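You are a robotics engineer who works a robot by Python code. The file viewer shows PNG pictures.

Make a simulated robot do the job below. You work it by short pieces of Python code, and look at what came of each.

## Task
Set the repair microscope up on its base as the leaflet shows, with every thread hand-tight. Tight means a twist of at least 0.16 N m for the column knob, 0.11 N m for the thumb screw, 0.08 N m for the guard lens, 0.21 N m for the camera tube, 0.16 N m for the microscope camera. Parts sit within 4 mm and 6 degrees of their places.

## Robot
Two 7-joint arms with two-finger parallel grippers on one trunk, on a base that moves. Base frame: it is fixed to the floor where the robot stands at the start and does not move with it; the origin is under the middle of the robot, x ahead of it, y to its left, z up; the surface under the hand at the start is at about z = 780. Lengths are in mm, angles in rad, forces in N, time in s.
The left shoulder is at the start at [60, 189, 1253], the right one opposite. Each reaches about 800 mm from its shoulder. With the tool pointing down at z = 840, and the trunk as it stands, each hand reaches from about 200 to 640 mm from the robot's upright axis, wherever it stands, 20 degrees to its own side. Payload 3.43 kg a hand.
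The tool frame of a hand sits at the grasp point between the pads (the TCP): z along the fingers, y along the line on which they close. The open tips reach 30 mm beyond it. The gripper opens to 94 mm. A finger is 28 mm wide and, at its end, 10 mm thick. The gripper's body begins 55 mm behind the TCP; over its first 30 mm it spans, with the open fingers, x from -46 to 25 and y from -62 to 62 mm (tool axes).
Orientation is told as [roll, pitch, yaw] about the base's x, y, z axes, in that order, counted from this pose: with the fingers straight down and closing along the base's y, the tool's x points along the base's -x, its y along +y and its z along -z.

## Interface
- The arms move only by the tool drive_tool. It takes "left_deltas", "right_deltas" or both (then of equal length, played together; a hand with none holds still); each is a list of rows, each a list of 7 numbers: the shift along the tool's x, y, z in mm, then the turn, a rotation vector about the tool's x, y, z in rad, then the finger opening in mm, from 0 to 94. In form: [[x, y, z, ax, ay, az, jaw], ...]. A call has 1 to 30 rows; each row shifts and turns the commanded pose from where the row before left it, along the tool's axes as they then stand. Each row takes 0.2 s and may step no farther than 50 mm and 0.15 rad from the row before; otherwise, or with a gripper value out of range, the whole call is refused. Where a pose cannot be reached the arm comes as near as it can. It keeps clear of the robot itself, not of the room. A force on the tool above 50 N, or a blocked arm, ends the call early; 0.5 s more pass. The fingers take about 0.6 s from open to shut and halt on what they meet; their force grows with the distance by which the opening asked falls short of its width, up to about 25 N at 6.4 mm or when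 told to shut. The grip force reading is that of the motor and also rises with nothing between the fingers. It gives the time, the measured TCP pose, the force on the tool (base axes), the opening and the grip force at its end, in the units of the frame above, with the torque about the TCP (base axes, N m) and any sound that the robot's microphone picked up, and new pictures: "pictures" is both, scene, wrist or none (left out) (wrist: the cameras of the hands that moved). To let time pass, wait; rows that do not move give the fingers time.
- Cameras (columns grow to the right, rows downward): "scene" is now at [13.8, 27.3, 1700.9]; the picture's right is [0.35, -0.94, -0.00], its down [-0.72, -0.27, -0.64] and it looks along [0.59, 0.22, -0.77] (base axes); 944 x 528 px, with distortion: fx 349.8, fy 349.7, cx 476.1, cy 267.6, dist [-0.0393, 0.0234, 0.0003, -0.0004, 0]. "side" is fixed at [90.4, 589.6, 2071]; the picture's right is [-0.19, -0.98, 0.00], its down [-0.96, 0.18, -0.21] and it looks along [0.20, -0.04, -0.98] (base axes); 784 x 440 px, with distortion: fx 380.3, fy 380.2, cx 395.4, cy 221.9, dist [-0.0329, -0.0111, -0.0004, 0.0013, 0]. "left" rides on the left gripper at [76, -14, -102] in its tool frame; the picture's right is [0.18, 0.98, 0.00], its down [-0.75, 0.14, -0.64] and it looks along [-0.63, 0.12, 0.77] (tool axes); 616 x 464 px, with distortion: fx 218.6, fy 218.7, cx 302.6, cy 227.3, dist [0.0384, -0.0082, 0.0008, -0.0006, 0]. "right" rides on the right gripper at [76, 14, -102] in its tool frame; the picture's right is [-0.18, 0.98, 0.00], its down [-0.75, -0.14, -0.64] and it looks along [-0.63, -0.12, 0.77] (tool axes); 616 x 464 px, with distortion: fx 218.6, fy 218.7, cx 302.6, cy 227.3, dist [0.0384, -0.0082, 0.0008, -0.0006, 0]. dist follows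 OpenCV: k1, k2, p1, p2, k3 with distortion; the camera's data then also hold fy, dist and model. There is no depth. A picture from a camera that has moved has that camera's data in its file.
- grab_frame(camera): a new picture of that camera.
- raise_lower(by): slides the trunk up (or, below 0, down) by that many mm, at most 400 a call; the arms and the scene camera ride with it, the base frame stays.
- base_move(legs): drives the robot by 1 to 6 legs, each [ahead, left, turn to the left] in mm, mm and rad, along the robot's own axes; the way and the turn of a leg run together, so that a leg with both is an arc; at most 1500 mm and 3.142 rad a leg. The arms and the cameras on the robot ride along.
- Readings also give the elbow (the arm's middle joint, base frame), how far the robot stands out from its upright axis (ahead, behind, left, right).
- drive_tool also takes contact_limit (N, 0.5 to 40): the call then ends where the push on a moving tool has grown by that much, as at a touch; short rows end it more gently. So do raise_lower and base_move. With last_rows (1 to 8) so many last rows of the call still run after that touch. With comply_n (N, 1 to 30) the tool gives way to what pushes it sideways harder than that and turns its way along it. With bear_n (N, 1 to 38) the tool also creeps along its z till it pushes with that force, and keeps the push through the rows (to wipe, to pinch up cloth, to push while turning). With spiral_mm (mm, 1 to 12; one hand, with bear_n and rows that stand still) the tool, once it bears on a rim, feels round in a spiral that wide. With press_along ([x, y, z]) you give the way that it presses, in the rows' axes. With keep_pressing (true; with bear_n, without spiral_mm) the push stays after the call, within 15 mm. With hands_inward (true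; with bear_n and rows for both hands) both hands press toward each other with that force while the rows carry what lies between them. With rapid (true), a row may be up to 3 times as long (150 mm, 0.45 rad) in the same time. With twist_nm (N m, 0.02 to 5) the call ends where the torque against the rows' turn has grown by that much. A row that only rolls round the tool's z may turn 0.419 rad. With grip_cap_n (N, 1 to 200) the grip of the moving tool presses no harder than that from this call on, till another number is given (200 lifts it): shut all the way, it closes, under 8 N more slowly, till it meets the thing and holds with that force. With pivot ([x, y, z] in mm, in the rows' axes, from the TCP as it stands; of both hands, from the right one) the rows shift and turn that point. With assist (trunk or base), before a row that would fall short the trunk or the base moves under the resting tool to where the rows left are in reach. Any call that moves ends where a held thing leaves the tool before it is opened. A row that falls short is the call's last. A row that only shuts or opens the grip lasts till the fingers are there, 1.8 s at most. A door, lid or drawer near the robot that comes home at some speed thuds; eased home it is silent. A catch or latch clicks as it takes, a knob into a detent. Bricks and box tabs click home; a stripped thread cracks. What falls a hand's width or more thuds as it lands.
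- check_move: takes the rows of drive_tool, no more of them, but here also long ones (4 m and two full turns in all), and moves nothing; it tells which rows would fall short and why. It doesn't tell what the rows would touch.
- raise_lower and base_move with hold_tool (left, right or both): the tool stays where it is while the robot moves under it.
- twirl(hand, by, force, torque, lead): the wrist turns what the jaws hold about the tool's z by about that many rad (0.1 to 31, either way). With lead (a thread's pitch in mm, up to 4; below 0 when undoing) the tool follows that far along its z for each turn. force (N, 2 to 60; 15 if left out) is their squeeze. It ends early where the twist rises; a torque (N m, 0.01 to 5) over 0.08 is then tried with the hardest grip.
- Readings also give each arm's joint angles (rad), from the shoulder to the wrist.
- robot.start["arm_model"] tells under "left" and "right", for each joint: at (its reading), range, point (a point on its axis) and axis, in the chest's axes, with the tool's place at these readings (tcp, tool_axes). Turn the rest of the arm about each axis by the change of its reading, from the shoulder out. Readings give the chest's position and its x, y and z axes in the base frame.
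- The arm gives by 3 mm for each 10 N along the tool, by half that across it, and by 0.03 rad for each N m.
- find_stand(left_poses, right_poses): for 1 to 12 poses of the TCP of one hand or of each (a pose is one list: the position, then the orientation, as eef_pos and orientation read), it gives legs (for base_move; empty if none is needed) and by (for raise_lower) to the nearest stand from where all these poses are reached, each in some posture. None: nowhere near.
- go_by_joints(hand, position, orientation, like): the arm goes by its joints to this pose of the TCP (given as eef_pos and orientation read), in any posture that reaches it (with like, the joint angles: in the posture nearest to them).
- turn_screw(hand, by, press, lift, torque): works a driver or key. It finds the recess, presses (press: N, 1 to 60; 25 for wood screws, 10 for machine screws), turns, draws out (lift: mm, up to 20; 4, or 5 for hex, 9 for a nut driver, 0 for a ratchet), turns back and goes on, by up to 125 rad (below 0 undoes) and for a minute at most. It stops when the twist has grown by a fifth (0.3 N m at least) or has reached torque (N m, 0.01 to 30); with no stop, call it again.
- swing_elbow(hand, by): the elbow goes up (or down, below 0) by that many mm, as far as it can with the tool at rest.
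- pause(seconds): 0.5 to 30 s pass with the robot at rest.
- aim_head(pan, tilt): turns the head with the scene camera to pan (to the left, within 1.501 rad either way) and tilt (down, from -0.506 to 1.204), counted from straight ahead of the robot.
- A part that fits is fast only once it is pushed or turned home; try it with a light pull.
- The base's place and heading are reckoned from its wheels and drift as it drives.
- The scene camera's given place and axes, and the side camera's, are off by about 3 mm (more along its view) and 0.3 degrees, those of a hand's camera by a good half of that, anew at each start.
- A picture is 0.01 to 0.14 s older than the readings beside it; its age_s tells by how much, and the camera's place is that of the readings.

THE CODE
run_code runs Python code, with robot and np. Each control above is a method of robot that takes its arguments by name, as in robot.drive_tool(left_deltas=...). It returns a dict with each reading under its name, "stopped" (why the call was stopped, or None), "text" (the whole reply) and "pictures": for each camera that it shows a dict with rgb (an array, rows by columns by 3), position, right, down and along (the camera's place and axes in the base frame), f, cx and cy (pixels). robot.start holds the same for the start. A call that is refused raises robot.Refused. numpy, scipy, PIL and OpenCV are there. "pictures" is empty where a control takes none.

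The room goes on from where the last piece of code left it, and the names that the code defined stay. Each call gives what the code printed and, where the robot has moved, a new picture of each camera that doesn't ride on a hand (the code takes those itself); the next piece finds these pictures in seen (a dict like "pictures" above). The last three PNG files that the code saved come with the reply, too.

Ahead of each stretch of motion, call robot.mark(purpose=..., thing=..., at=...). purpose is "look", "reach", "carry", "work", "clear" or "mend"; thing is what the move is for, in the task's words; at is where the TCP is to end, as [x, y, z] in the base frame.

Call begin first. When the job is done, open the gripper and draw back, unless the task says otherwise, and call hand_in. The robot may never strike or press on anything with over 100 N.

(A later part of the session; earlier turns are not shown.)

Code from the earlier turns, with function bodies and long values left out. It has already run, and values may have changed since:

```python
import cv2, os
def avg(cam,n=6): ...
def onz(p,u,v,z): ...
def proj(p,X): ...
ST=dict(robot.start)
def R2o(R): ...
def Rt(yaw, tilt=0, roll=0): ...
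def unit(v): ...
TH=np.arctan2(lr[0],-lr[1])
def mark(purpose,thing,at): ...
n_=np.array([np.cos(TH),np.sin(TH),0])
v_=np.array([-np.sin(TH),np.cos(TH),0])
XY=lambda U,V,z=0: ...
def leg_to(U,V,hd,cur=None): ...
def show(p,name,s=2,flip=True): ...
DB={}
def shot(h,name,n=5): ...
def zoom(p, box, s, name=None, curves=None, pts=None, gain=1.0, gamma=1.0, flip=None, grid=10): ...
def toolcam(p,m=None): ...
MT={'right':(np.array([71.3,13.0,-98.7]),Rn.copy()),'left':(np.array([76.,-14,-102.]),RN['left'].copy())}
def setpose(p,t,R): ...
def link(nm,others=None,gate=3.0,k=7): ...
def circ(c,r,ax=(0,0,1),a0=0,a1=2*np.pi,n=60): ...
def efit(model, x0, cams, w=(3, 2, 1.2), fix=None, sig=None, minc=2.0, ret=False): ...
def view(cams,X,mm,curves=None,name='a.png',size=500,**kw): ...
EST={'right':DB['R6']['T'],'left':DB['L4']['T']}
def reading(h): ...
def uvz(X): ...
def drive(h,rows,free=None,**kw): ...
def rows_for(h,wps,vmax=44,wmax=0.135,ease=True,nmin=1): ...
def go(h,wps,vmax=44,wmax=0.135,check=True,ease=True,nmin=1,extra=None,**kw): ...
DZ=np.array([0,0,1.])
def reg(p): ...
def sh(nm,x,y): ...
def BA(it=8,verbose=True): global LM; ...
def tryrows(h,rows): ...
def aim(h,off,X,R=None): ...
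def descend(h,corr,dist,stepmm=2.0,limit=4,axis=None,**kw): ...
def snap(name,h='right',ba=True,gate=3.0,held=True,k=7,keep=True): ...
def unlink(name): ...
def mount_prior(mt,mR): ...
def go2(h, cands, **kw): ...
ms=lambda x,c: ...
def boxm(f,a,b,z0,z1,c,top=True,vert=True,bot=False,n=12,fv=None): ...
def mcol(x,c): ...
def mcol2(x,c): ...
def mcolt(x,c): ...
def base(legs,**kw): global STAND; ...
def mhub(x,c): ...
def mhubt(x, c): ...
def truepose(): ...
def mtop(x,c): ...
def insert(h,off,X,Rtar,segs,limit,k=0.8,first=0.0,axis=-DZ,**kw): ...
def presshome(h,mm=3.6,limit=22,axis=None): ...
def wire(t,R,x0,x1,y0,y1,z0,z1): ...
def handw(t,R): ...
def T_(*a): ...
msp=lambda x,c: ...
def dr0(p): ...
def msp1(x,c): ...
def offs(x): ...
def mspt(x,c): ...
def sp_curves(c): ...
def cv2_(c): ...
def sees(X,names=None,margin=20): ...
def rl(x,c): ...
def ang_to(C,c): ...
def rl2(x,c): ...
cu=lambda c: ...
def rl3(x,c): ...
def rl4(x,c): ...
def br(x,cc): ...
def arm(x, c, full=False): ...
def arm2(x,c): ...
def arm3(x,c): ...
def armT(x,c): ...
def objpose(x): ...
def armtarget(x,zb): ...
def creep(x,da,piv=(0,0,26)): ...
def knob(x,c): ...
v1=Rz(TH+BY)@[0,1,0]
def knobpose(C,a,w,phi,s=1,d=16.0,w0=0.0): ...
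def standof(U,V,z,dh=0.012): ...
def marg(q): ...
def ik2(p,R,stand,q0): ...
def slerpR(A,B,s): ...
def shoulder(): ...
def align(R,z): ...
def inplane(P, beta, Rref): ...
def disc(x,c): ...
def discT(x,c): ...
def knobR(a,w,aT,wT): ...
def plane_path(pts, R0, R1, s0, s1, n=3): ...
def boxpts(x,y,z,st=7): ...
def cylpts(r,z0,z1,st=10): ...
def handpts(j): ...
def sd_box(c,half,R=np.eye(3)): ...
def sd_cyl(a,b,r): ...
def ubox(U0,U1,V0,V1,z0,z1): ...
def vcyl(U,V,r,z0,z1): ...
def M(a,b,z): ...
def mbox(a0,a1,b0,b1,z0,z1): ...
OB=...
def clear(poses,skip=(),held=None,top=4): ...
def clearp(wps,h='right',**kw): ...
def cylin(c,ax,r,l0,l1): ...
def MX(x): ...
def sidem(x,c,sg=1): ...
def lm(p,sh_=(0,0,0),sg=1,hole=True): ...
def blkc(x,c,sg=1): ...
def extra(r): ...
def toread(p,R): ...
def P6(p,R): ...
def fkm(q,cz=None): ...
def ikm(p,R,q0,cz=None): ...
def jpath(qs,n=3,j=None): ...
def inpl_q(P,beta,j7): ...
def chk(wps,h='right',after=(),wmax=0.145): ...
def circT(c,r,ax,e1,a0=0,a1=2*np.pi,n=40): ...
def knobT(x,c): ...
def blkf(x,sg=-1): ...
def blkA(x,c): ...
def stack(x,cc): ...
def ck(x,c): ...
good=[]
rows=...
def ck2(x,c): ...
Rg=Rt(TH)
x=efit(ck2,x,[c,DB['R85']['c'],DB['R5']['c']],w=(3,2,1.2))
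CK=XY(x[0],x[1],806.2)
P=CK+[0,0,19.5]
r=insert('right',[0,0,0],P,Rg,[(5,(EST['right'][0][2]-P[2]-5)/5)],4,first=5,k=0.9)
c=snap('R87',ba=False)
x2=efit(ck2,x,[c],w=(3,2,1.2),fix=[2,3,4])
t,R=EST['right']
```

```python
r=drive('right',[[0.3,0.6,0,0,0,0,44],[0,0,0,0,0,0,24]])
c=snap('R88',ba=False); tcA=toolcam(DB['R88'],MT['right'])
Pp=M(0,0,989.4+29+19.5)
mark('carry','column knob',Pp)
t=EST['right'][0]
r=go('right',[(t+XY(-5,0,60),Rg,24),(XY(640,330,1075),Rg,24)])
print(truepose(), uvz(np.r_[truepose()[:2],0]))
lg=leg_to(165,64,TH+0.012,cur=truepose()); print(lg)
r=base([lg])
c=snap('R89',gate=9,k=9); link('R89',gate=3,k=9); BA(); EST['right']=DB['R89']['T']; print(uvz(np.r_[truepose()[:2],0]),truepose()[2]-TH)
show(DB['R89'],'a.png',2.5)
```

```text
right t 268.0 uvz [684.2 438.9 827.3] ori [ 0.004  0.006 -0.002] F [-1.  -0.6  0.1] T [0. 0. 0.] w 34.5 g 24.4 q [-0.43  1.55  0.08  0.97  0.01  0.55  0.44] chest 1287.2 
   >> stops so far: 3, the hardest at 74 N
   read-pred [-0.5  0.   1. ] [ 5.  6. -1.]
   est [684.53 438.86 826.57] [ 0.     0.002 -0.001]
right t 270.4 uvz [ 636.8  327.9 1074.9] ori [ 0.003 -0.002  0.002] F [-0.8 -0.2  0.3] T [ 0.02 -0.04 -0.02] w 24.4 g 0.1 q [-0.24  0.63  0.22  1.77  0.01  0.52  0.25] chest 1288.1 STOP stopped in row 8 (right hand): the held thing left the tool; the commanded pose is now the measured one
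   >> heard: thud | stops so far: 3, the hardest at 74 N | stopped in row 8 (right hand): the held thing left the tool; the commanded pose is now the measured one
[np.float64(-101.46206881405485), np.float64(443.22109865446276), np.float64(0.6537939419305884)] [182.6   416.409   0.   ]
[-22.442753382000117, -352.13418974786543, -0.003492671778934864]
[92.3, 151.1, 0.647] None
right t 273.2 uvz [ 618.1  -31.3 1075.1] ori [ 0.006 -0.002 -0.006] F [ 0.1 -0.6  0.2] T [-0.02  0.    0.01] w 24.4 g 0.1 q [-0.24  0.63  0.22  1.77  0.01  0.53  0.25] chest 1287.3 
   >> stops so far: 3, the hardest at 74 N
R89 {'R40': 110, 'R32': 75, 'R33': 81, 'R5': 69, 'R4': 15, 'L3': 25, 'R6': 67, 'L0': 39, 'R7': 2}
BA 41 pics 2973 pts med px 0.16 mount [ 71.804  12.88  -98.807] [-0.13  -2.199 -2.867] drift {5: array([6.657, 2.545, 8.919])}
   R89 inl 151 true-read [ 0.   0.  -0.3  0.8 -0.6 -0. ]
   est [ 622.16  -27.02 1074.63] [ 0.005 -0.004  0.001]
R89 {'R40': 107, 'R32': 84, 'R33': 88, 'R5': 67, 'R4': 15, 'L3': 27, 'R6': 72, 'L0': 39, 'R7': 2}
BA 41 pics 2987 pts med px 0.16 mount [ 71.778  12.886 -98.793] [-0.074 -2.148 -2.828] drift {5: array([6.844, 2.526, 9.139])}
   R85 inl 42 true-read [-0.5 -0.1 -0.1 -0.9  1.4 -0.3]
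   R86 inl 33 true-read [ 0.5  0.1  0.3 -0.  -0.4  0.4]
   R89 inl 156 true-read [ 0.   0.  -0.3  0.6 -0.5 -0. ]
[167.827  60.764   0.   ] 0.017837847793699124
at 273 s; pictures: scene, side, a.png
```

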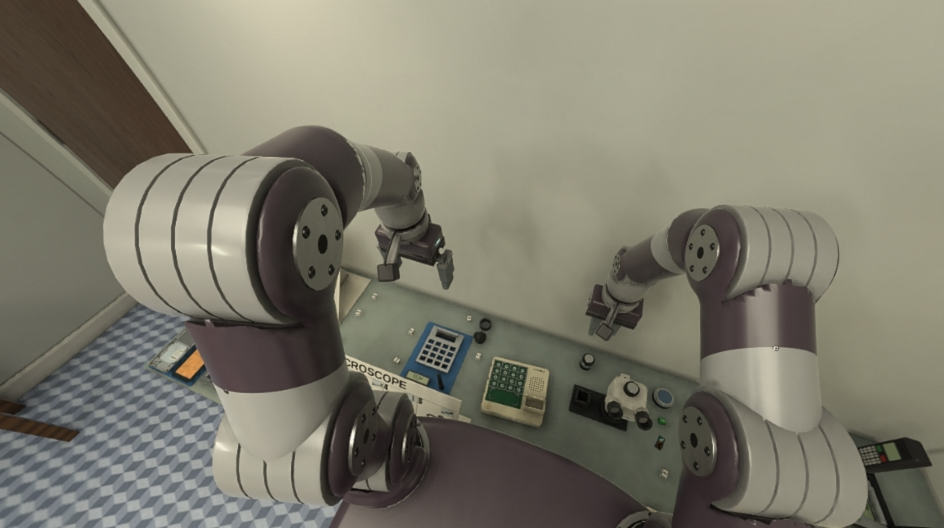

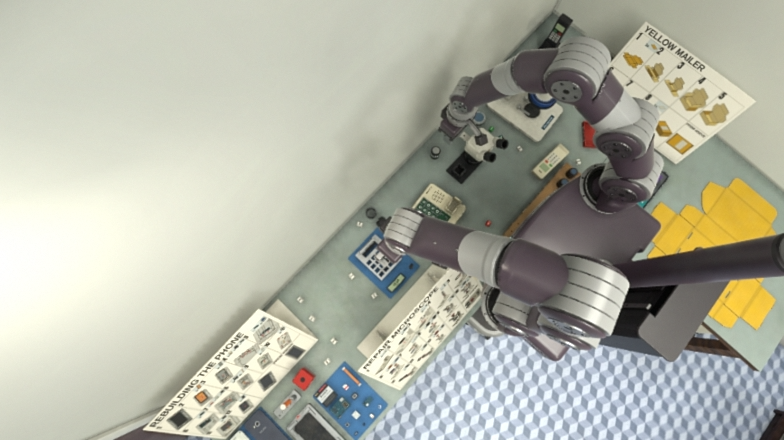

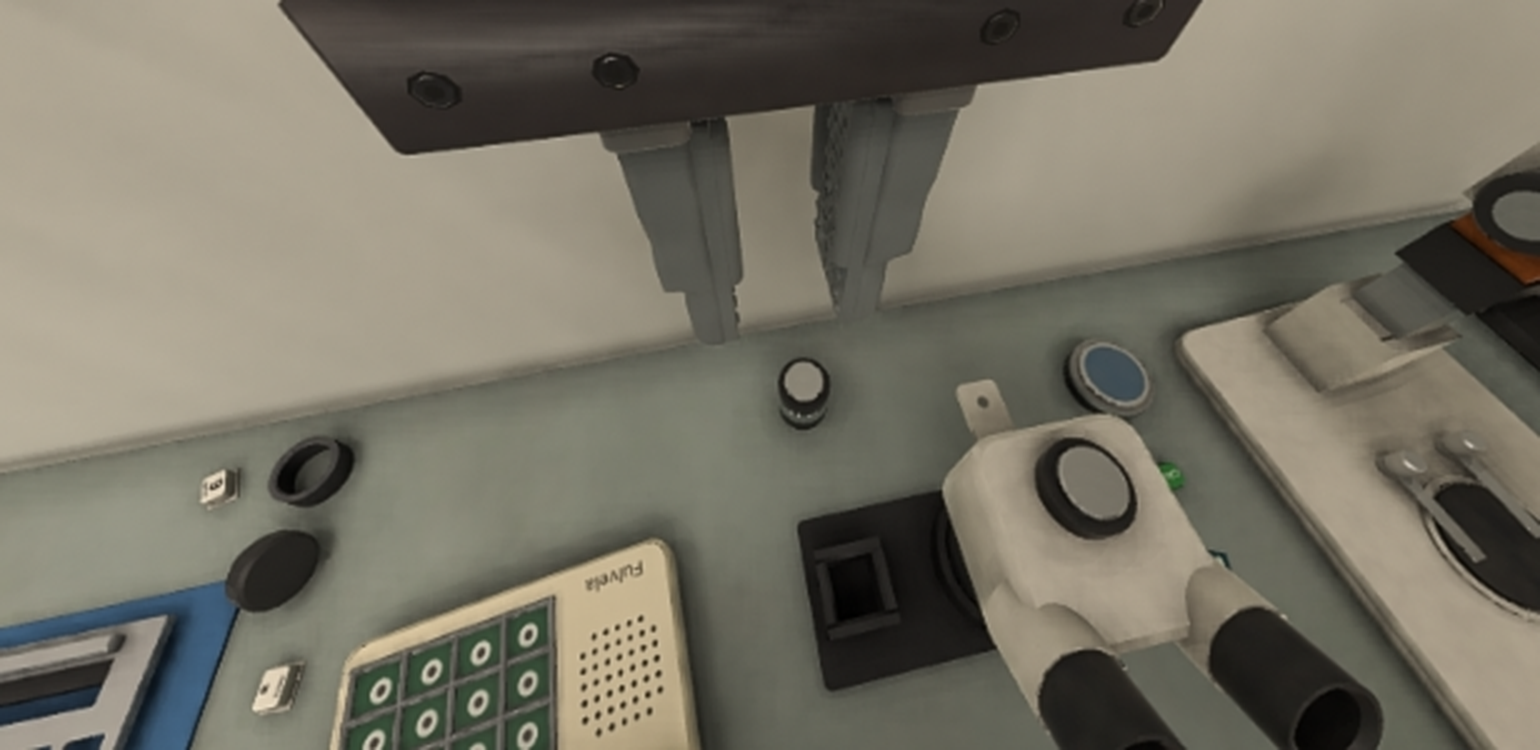

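```python
c89=DB['R89']['c']; sc=avg('scene',8); sd=avg('side',8)
p=shot('left','L6'); reg(p); setpose(p,*reading('left')); l6=p['c']
_,u,v=sh('R89',272,571); X=onz(c89,u,v,792); print(uvz(X))
view([c89,l6,sc,sd],X,50,size=460,gamma=.55)
zoom(tcA,(240,130,370,260),7,'b.png',gamma=.55)
```

```text
[637.948 261.275 792.   ]
at 273 s; pictures: a.png, b.png
```

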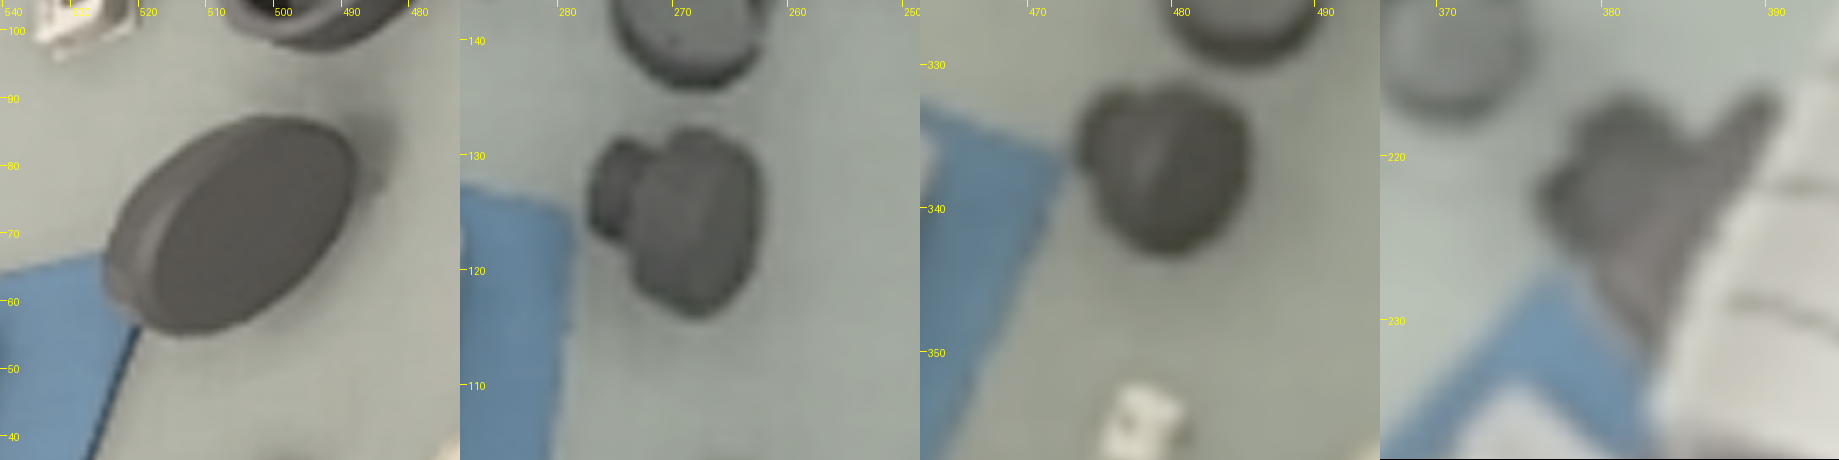

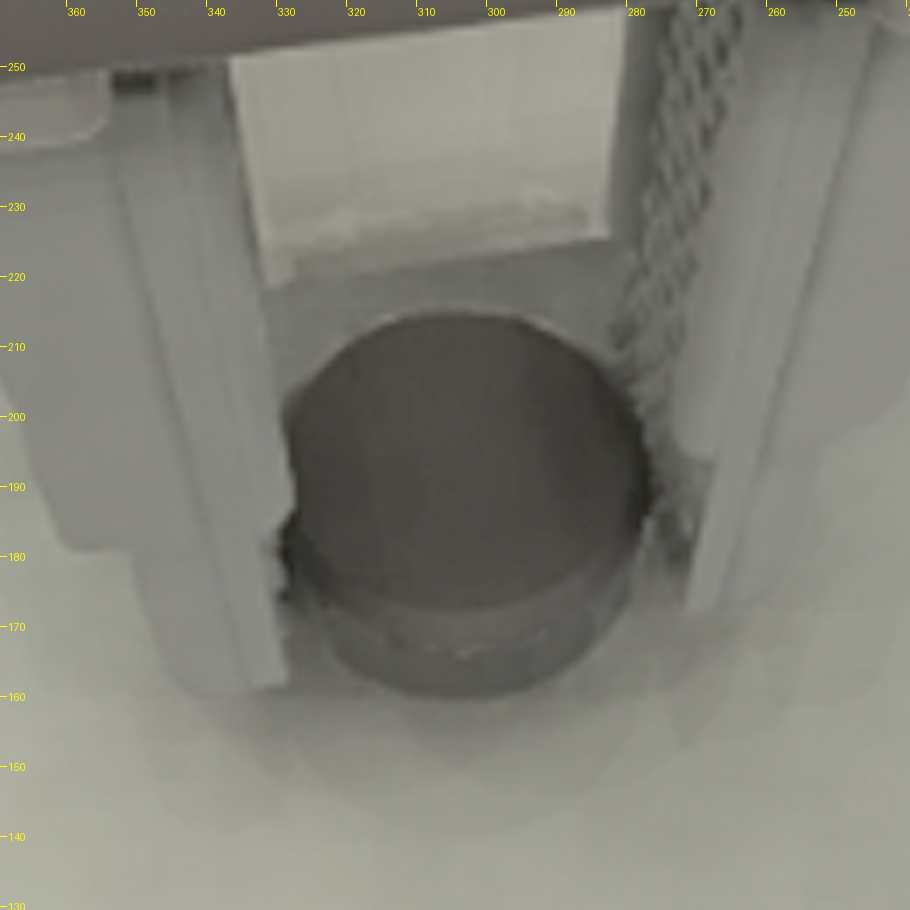

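```python
def sil(C,ax,prof,c,n=60):
    # outline points of a body of revolution: prof=[(depth along ax, r)], returns arcs that are on the outer outline
    ax=unit(ax); e1=unit(np.cross(ax,[0.3,0.2,1])); rings=[circT(np.array(C)+ax*d,r,ax,e1,n=n) for d,r in prof]; return rings
def outline(rings,groups,c,tol=0.25):
    # keep the points of each ring that lie on the outline of the union of convex groups
    uv=[proj(c,r) for r in rings]; hulls=[cv2.convexHull(np.concatenate([uv[i] for i in g]).astype(np.float32)) for g in groups]
    return [np.array([max(cv2.pointPolygonTest(h,(float(p[0]),float(p[1])),True) for h in hulls)<tol for p in q]) for q in uv]
def runs(m,minlen=4):
    n=len(m)-1; m=m[:n]
    if m.all(): return [np.arange(n)]
    s=int(np.argmin(m)); idx=(np.arange(n)+s)%n; out=[]; cur=[]
    for i in idx:
        if m[i]: cur.append(i)
        else:
            if len(cur)>=minlen: out.append(np.array(cur))
            cur=[]
    if len(cur)>=minlen: out.append(np.array(cur))
    return out
def revfit(geom,x0,cams,groups,extra=None,mask=None,iters=((3,2),(1.5,1.2)),**kw):
    # geom(x,cam)->(C,ax,prof); edges = outline arcs (+ extra(x,cam))
    x=np.array(x0,float)
    for ww in iters:
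        sel={}
        for c in cams:
            rg_=sil(*geom(x,c),c); ms=outline(rg_,groups,c)
            if mask: ms=[m&mask(c,proj(c,r),r) for m,r in zip(ms,rg_)]
            sel[id(c)]=[(i,k) for i,m in enumerate(ms) for k in runs(m)]
        def model(z,c):
            rg_=sil(*geom(z,c),c); return [rg_[i][k] for i,k in sel[id(c)]]+(extra(z,c) if extra else [])
        x=efit(model,x,cams,w=ww,**kw)
    return x,model
# shape from the upright pictures
def gk(x,c): return XY(x[0],x[1],x[2]),-DZ,[(0,x[3]-x[4]),(x[4],x[3]),(x[5],x[3]),(x[5],x[6]),(x[2]-777,x[6])]
cu=[DB[n]['c'] for n in ('R86','R85','R5','R40')]
xs_,md=revfit(gk,[684.8,438.4,806,18,2,12,10],cu,[(0,1,2),(3,4)])
view(cu,XY(685,438,797),30,lambda c:md(xs_,c),size=460,gamma=.55)
```

```text
fit [685.084 438.471 801.302  17.834  -2.982   7.973   9.726] n 248 med 0.26
   fit [685.086 439.218 801.35   17.835  -1.768   8.735  10.166] n 175 med 0.27
at 273 s; pictures: a.png
```

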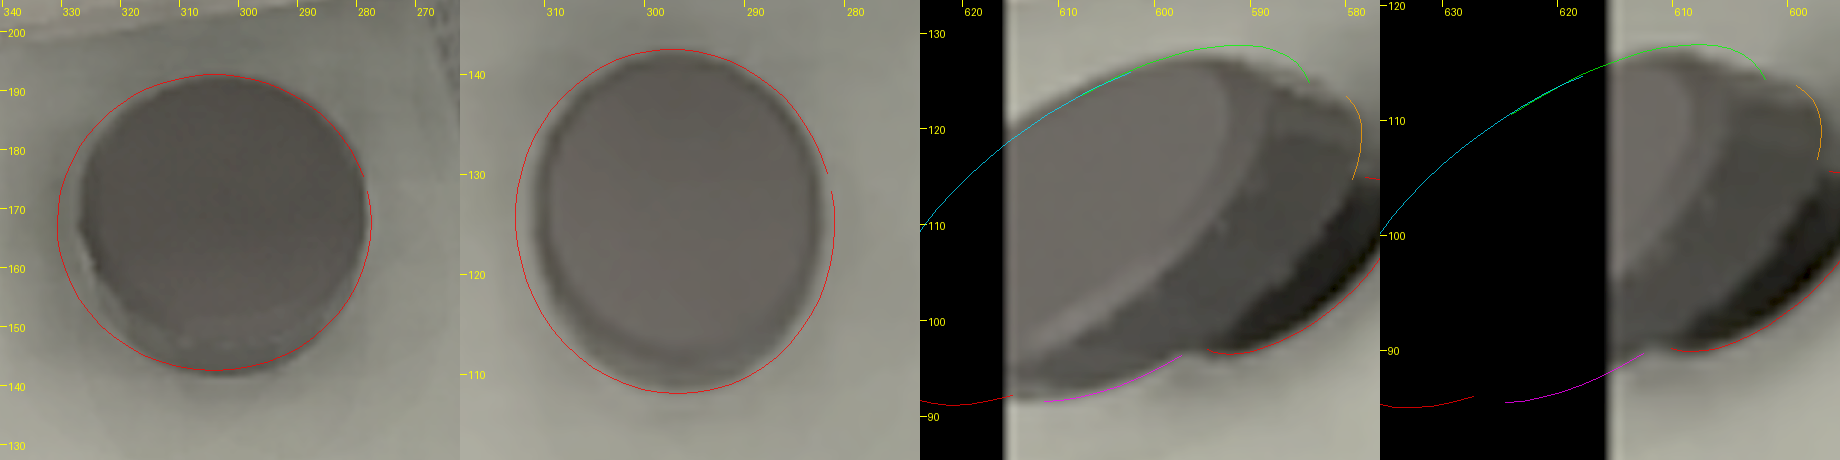

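```python
def topface(x,c):
    C=XY(x[0],x[1],x[2]); a=ang_to(C,c); return [circ(C,x[3]-x[4],a0=a-1.2,a1=a+1.2,n=24)] if c is not cu[0] else []
xs_,md=revfit(gk,[684.8,438.5,805.5,18,2.2,12,10],cu,[(0,1,2),(3,4)],extra=topface,iters=((1.6,1.2),(1.2,)),sig=[2,2,2,.5,.3,1.5,1])
view(cu,XY(685,438,797),30,lambda c:md(xs_,c),size=460,gamma=.55)
PK=[(0,xs_[3]-xs_[4]),(xs_[4],xs_[3]),(xs_[5],xs_[3]),(xs_[5],xs_[6]),(xs_[2]-777,xs_[6])]; print(PK)
def lying(x):
    H=PK[4][0]; el=np.arctan2(PK[2][1]-PK[4][1],H-PK[2][0]); ax=np.cos(el)*(np.cos(x[2])*n_+np.sin(x[2])*v_)-np.sin(el)*DZ
    zc=777+PK[2][1]*np.cos(el)+PK[2][0]*np.sin(el); return XY(x[0],x[1],zc),ax,PK
view([c89,l6],X,40,lambda c:sil(*lying([634,252,1.2]),c),size=600,gamma=.55,name='b.png')
```

```text
fit [685.116 438.732 806.798  17.89    2.11   13.521   9.857] n 296 med 0.22
   fit [685.108 438.746 806.857  17.872   2.083  13.617   9.879] n 296 med 0.21
[(0, np.float64(15.789285424886673)), (np.float64(2.083188137385131), np.float64(17.872473562271804)), (np.float64(13.617074339889582), np.float64(17.872473562271804)), (np.float64(13.617074339889582), np.float64(9.878939652397026)), (np.float64(29.856629191473644), np.float64(9.878939652397026))]
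at 273 s; pictures: a.png, b.png
```

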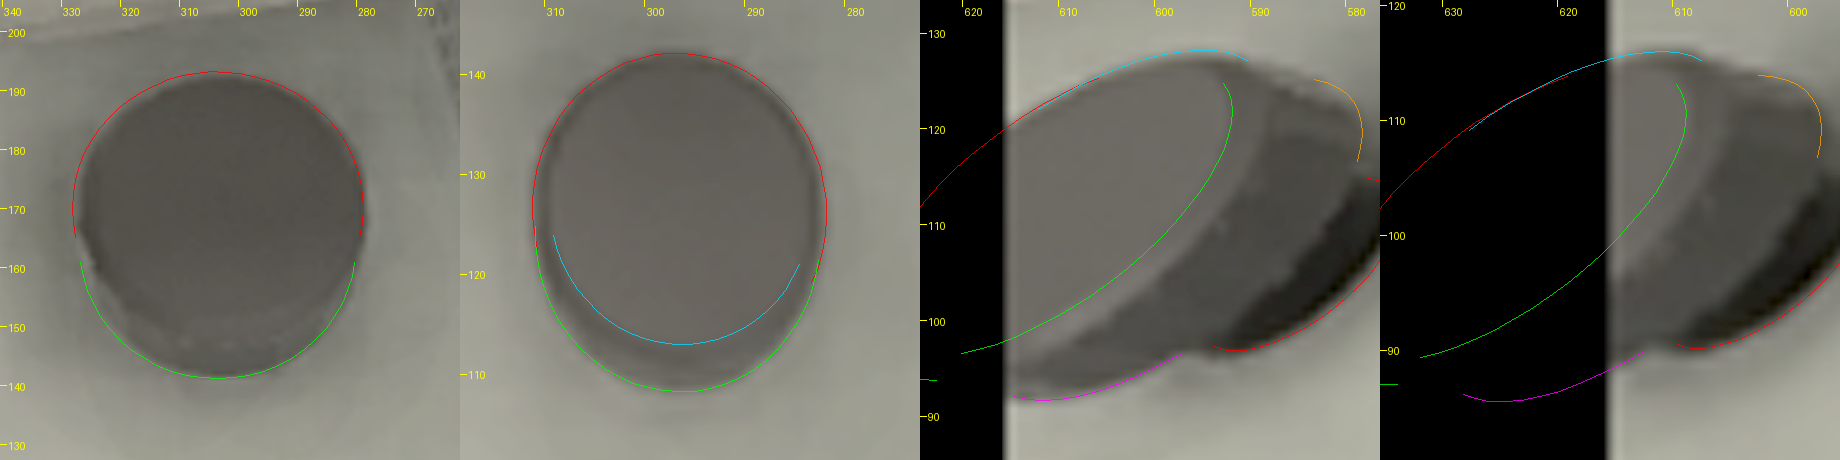

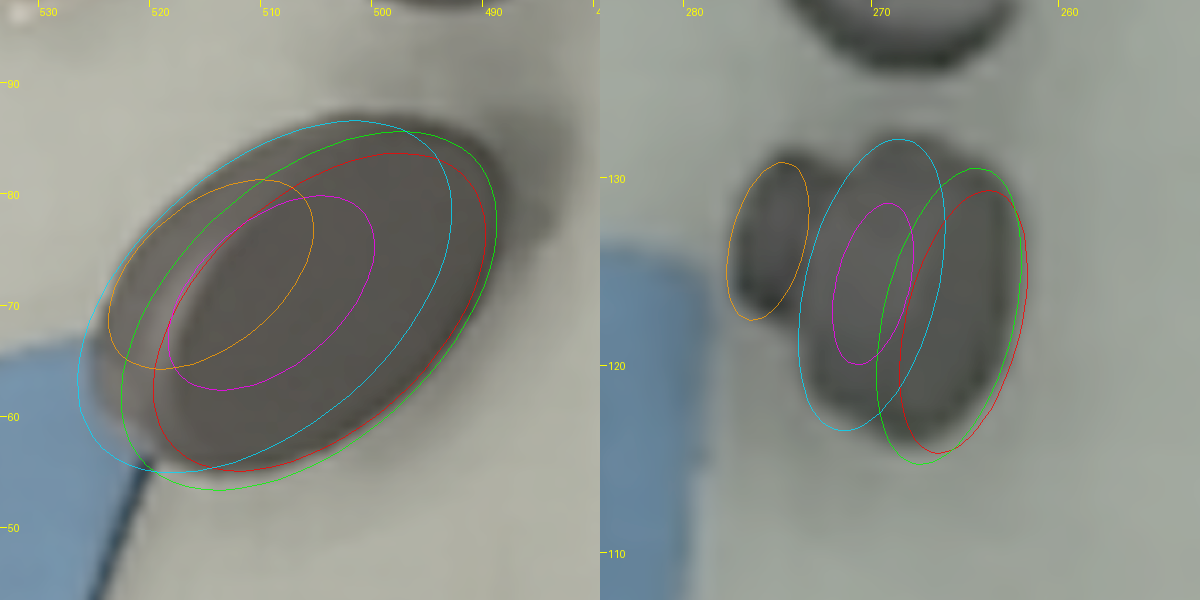

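```python
PK=[(0,15.9),(2,17.9),(13.7,17.9),(13.7,9.9),(30,9.9)]
def tf2(x,c):
    C,ax,_=lying(x); return [circT(C,15.9,ax,DZ,-1.3,1.3,24)] if c is c89 else []
xl,md=revfit(lambda x,c:lying(x),[634.5,252,1.25],[c89,l6],[(0,1,2),(3,4)],extra=tf2)
view([c89,l6],X,40,lambda c:md(xl,c),size=500,gamma=.55,name='b.png')
def gcup(x,c): return XY(x[0],x[1],x[2]),-DZ,[(0,x[3]),(x[2]-777,x[3])]
def cupin(x,c): return [circ(XY(x[0],x[1],x[2]),x[4],n=40)]
cc=[DB[n]['c'] for n in ('R6','R85','R89','R7')]
xcup,md2=revfit(gcup,[693,259,791,19,15],cc,[(0,1)],extra=cupin,iters=((4,2.5),(1.5,1.2)))
view(cc,XY(693,259,785),32,lambda c:md2(xcup,c),size=460,gamma=.55)
```

```text
fit [635.454 251.318   1.225] n 186 med 0.25
   fit [635.52  251.268   1.236] n 187 med 0.24
   fit [690.966 262.736 790.316  18.498  15.916] n 354 med 0.45
   fit [690.788 262.781 790.312  18.433  16.112] n 278 med 0.25
at 273 s; pictures: b.png, a.png
```

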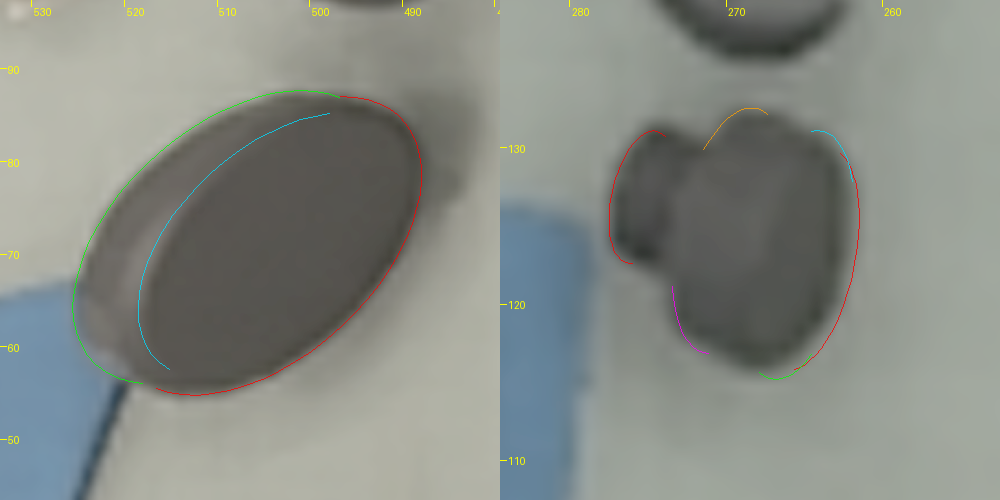

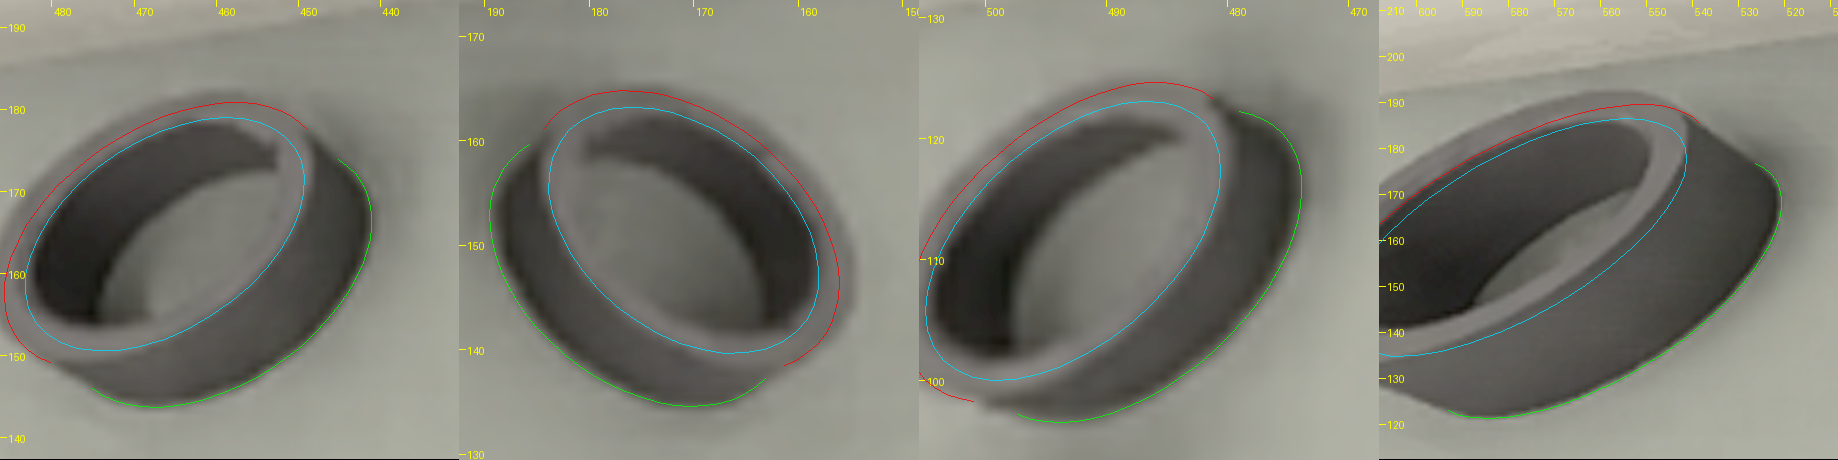

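```python
OB['cup2']=vcyl(691,263,19.5,777,793); OB['deskphone']=ubox(455,640,15,200,777,830); OB['keypad']=ubox(520,632,305,410,777,800); OB['ant']=vcyl(482,290,10,777,895)
def lyingpose(x,phi=0.62,zc=22.5):
    C,ax,_=lying(x); w=unit(-DZ-ax*np.dot(-DZ,ax)); p,R=knobpose(C,ax,w,phi); return C+ax*8-R@[0,0,zc],R
Pk,Rk=lyingpose(xl); print(uvz(Pk),R2o(Rk)-[0,0,TH]); clear([(Pk,Rk,46)],top=5)
Ppre=Pk-Rk[:,2]*45
wps=[(XY(610,130,960),slerpR(EST['right'][1],Rk,.7),46),(Ppre,Rk,46)]; chk(wps,after=[(Pk,Rk)]); clearp(wps)
print(ikm(Pk,Rk,ST['right_joint angles']))
show(DB['R6'],'a.png',2)
```

```text
[634.369 247.965 815.385] [-0.    -0.495  1.236]
   clear: [(('fingers', 'cup2'), -2.0, 0), (('fingers', 'bench'), 2.3, 0), (('fingers', 'deskphone'), 17.4, 0), (('camera', 'deskphone'), 18.8, 0), (('fingers', 'keypad'), 19.5, 0)]
  rows 11 k 1 every row is in reach
   clear: [(('fingers', 'deskphone'), 11.3, 10), (('fingers', 'cup2'), 39.1, 11), (('fingers', 'bench'), 41.9, 11), (('fingers', 'keypad'), 51.1, 11)]
(array([-0.632,  1.577,  0.252,  0.792, -1.919, -0.283,  1.404]), np.float64(8.242523239889483e-05))
at 273 s; pictures: scene, side, a.png
```

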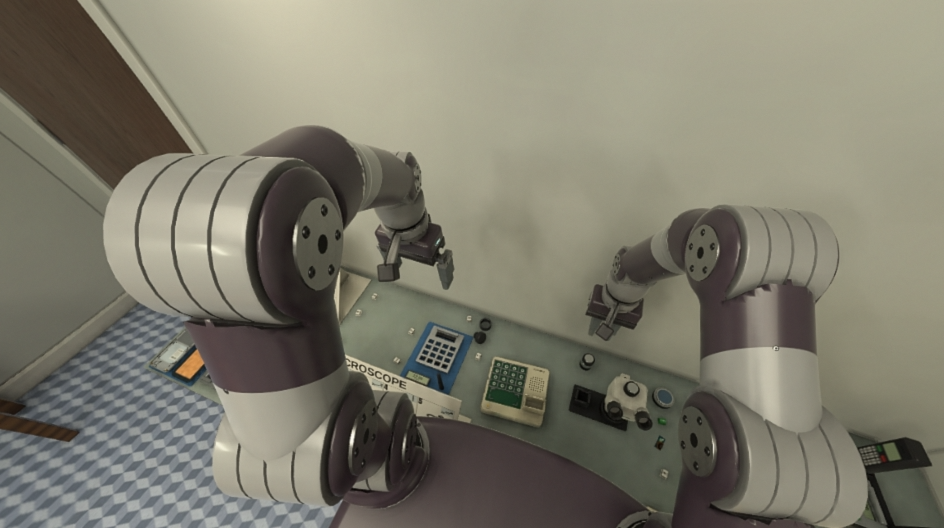

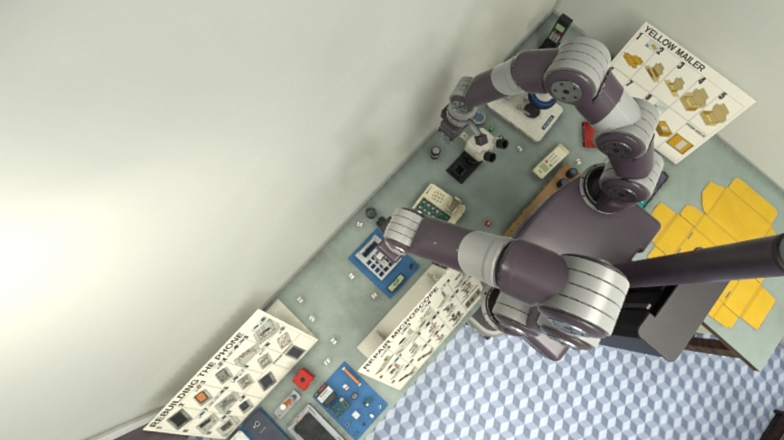

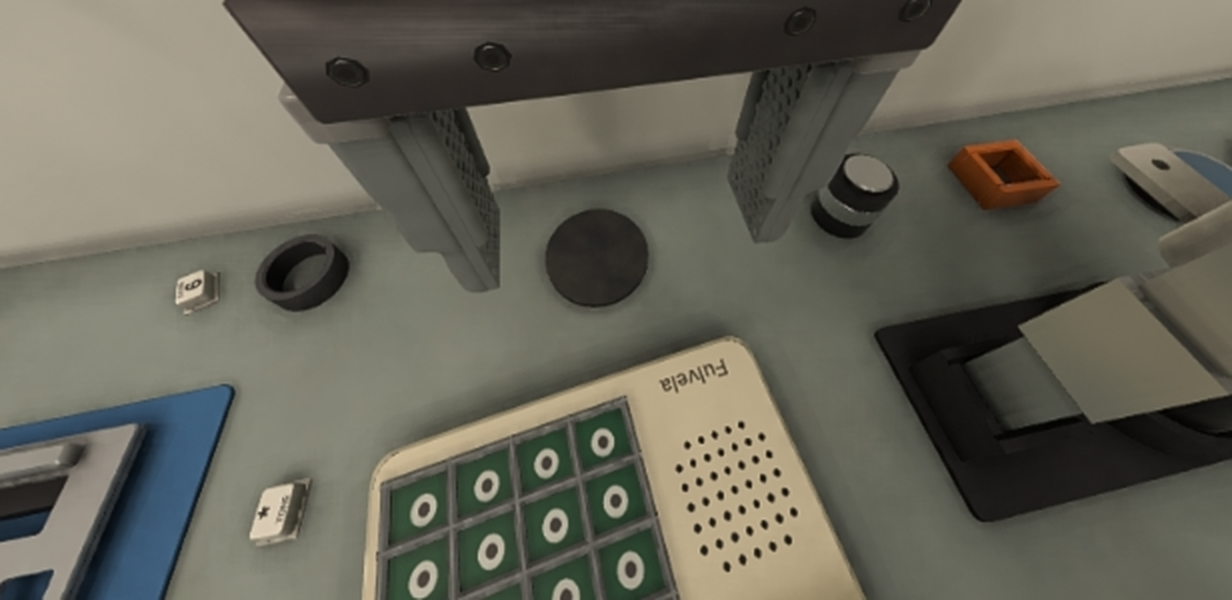

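```python
mark('mend','column knob',Pk)
Ppre=Pk+[0,0,36]
wps=[(XY(612,150,960),slerpR(EST['right'][1],Rk,.75),44),(Ppre,Rk,44)]; clearp(wps)
r=go('right',wps)
c=snap('R90',ba=False); c90=c
def tf2(x,c):
    C,ax,_=lying(x); return []
x1,md=revfit(lambda x,c:lying(x),xl,[c],[(0,1,2),(3,4)],sig=[4,4,.05],iters=((4,2.5),(1.5,1.2)))
def gcup(x,c): return XY(x[0],x[1],x[2]),-DZ,[(0,x[3]),(x[2]-777,x[3])]
view([c],XY(645,255,790),65,lambda c:sil(*lying(x1),c)+sil(*gcup([691,263,792,18.5],c),c),size=1000,gamma=.6)
```

```text
clear: [(('fingers', 'cup2'), 26.3, 11), (('fingers', 'deskphone'), 28.0, 10), (('fingers', 'keypad'), 34.8, 11), (('fingers', 'bench'), 38.3, 11)]
right t 276.0 uvz [631.6 249.4 853.2] ori [ 0.001 -0.49   1.231] F [-0.5 -0.6  0. ] T [-0.01 -0.    0.01] w 44.1 g 0.1 q [-0.64  1.28  0.72  0.52  0.94  0.32 -1.44] chest 1287.3 
   >> stops so far: 3, the hardest at 74 N
   read-pred [-2.8  1.4  1.8] [-4.  2. -4.]
   est [632.99 248.66 852.29] [ 0.001 -0.492  1.233]
   fit [635.632 253.288   1.21 ] n 66 med 0.17
   fit [635.569 253.31    1.197] n 66 med 0.14
at 276 s; pictures: scene, side, a.png
```

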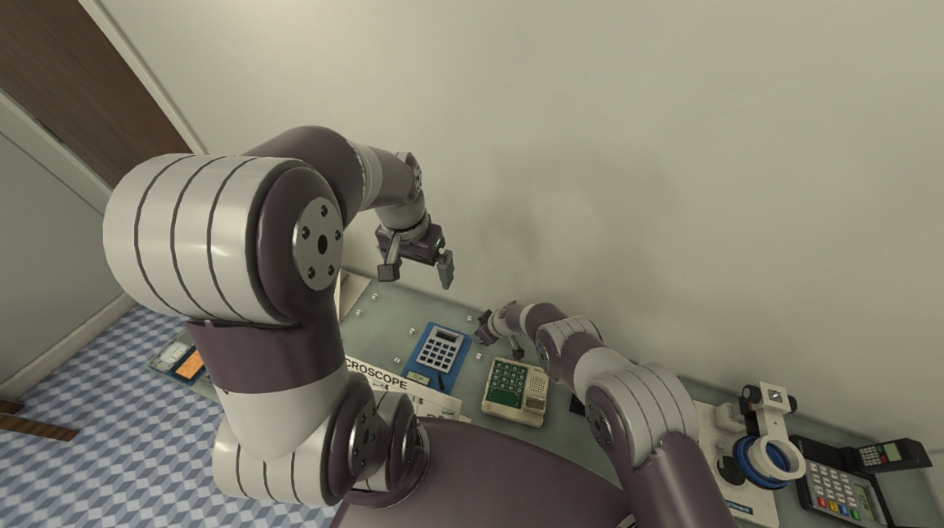

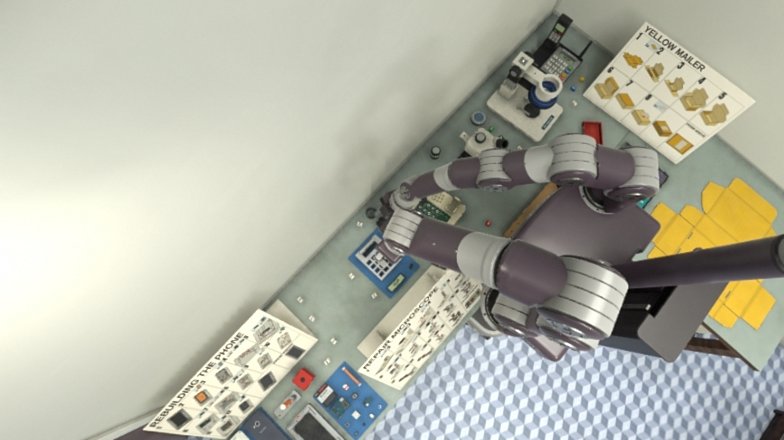

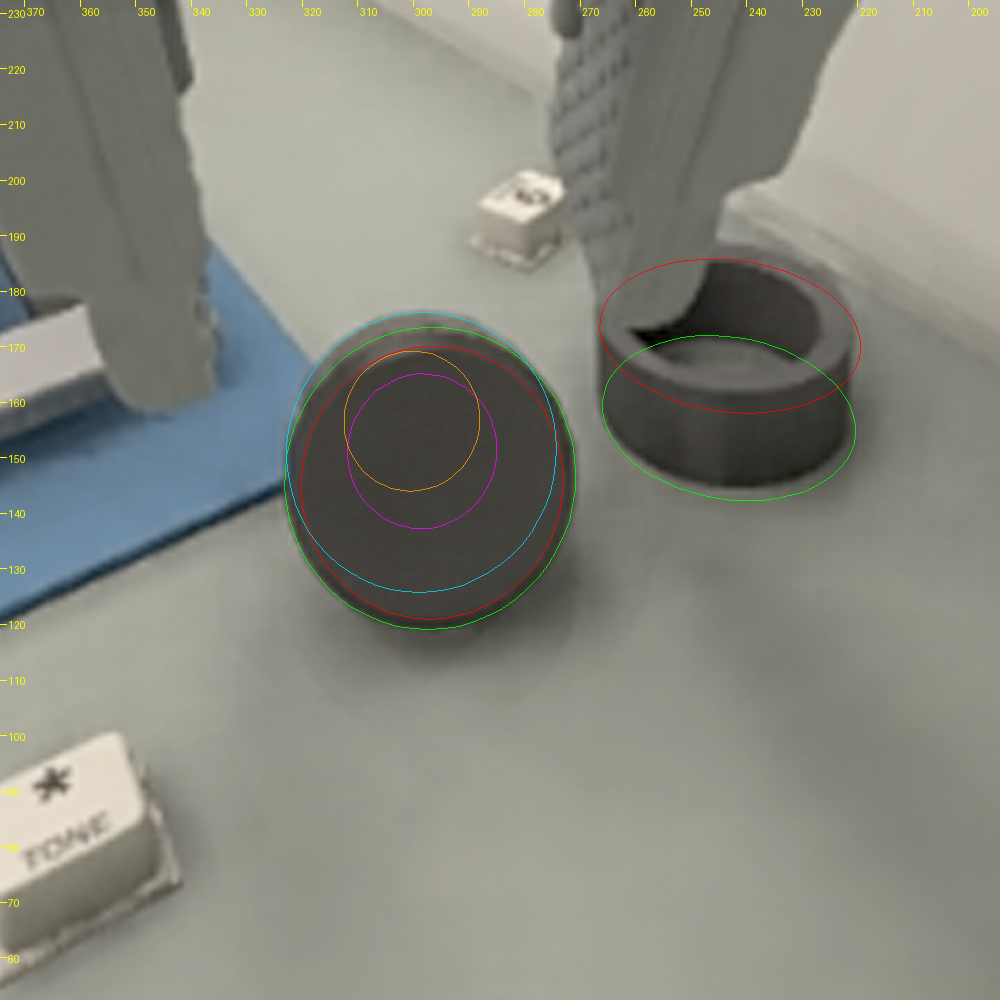

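```python
def cupin(x,c):
    C=XY(x[0],x[1],x[2]); a=ang_to(C,c); return [circ(C,x[4],n=40),circ(C,x[3],a0=a-1.2,a1=a+1.2,n=20),circ(XY(x[0],x[1],777),x[4],a0=a+np.pi-.7,a1=a+np.pi+.7,n=14)]
xcup,md2=revfit(gcup,[691.5,263,792.5,18,14.3],cc,[(0,1)],extra=cupin,iters=((2.5,1.5),(1.2,)))
view(cc,XY(693,259,785),32,lambda c:md2(xcup,c),size=460,gamma=.55,name='b.png')
def both(x,c):
    d=XY(*x[:3]); C,ax,pf=lying(xl[:2].tolist()+[x[3]]); rs=sil(C+d,ax,pf,c); cs=sil(*gcup(xcup,c),c); cs=[q+d for q in cs]
    return [rs[i][k] for i,k in selA]+[cs[1][k] for k in selB]+[q+d for q in cupin(xcup,c)[1:2]]
rs=sil(*lying(x1),c); selA=[(i,k) for i,m in enumerate(outline(rs,[(0,1,2),(3,4)],c)) for k in runs(m)]
cs=sil(*gcup(xcup,c),c); selB=runs(outline(cs,[(0,1)],c)[1])
xo=efit(both,[0,1,1.5,1.22],[c],w=(3,2,1.2),sig=[3,3,2,.03])
view([c],XY(645,255,790),55,lambda c:both(xo,c),size=800,gamma=.7)
```

```text
fit [690.702 262.722 793.948  18.379  14.719] n 504 med 0.20
   fit [690.705 262.736 794.016  18.365  14.819] n 492 med 0.19
   fit [-0.169  1.104  1.126  1.228] n 115 med 0.21
at 276 s; pictures: b.png, a.png
```

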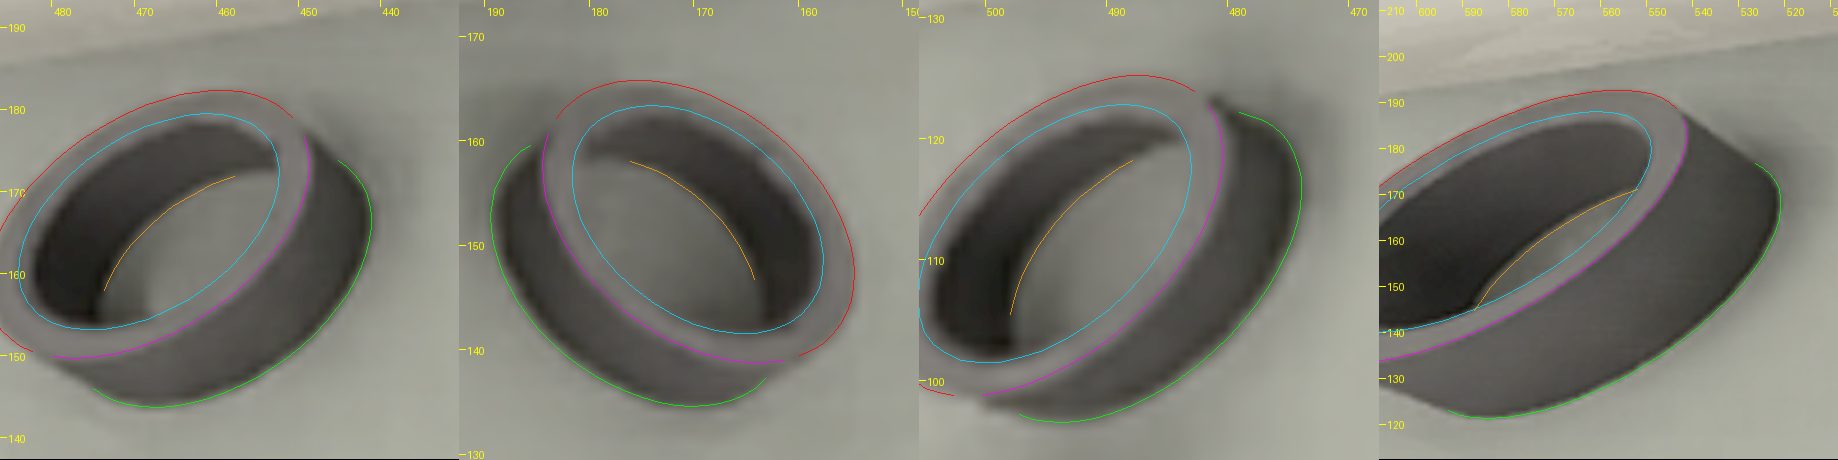

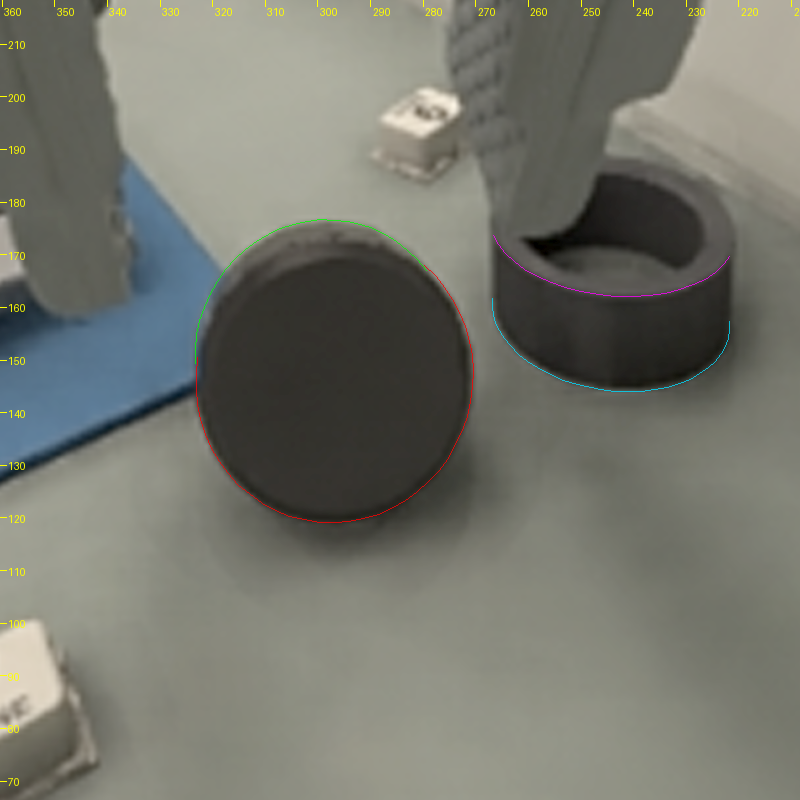

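```python
t,R=EST['right']; EST['right']=(t-XY(*xo[:3]),R); xl[2]=xo[3]
OB['cup2']=vcyl(690.7,262.7,18.4,777,794)
Pk,Rk=lyingpose(xl); Pk=Pk+Rk[:,1]*1.0; print(uvz(Rk[:,1])); clear([(Pk,Rk,41.5)])
r=go('right',[(Pk+[0,0,22],Rk,41.5)],vmax=20)
r=insert('right',[0,0,0],Pk,Rk,[(8,(EST['right'][0][2]-Pk[2])/8)],3)
c=snap('R91',ba=False)
x1,md=revfit(lambda x,c:lying(x),xl,[c],[(0,1,2),(3,4)],sig=[4,4,.03],iters=((4,2.5),(1.5,1.2)))
t,R=EST['right']; C,ax,_=lying(x1); print(R.T@(C+8*ax-t))
view([c],XY(645,255,790),55,lambda c:md(x1,c),size=800,gamma=.7)
```

```text
[-0.942  0.336  0.   ]
   clear: [(('fingers', 'cup2'), 0.5, 0), (('fingers', 'bench'), 2.3, 0), (('fingers', 'deskphone'), 17.3, 0), (('camera', 'deskphone'), 18.8, 0)]
right t 276.8 uvz [633.8 249.7 837.5] ori [ 0.001 -0.49   1.231] F [-0.  -0.4  0.3] T [-0.01 -0.01 -0.03] w 41.4 g 0.1 q [-0.64  1.36  0.67  0.49  0.93  0.32 -1.42] chest 1287.3 
   >> stops so far: 3, the hardest at 74 N
   read-pred [0.4 1.4 0.1] [-4.  2.  3.]
   corr [-0.111 -0.349  0.   ] [ 0.001  0.    -0.001]
right t 279.0 uvz [634.6 249.5 814.6] ori [ 0.003 -0.495  1.229] F [-0.2  1.1 -0.5] T [-0.02  0.    0.02] w 41.4 g 0.1 q [-0.64  1.48  0.6   0.43  0.92  0.33 -1.41] chest 1287.2 
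   >> stops so far: 3, the hardest at 74 N
   read-pred [ 1.2  1.2 -0.8] [1. 2. 2.]
   est [633.72 248.67 815.19] [ 0.001 -0.495  1.228]
   fit [634.953 251.93    1.239] n 73 med 0.16
   fit [634.942 251.877   1.24 ] n 73 med 0.16
[-0.034 -0.006 22.297]
at 279 s; pictures: scene, side, a.png
```

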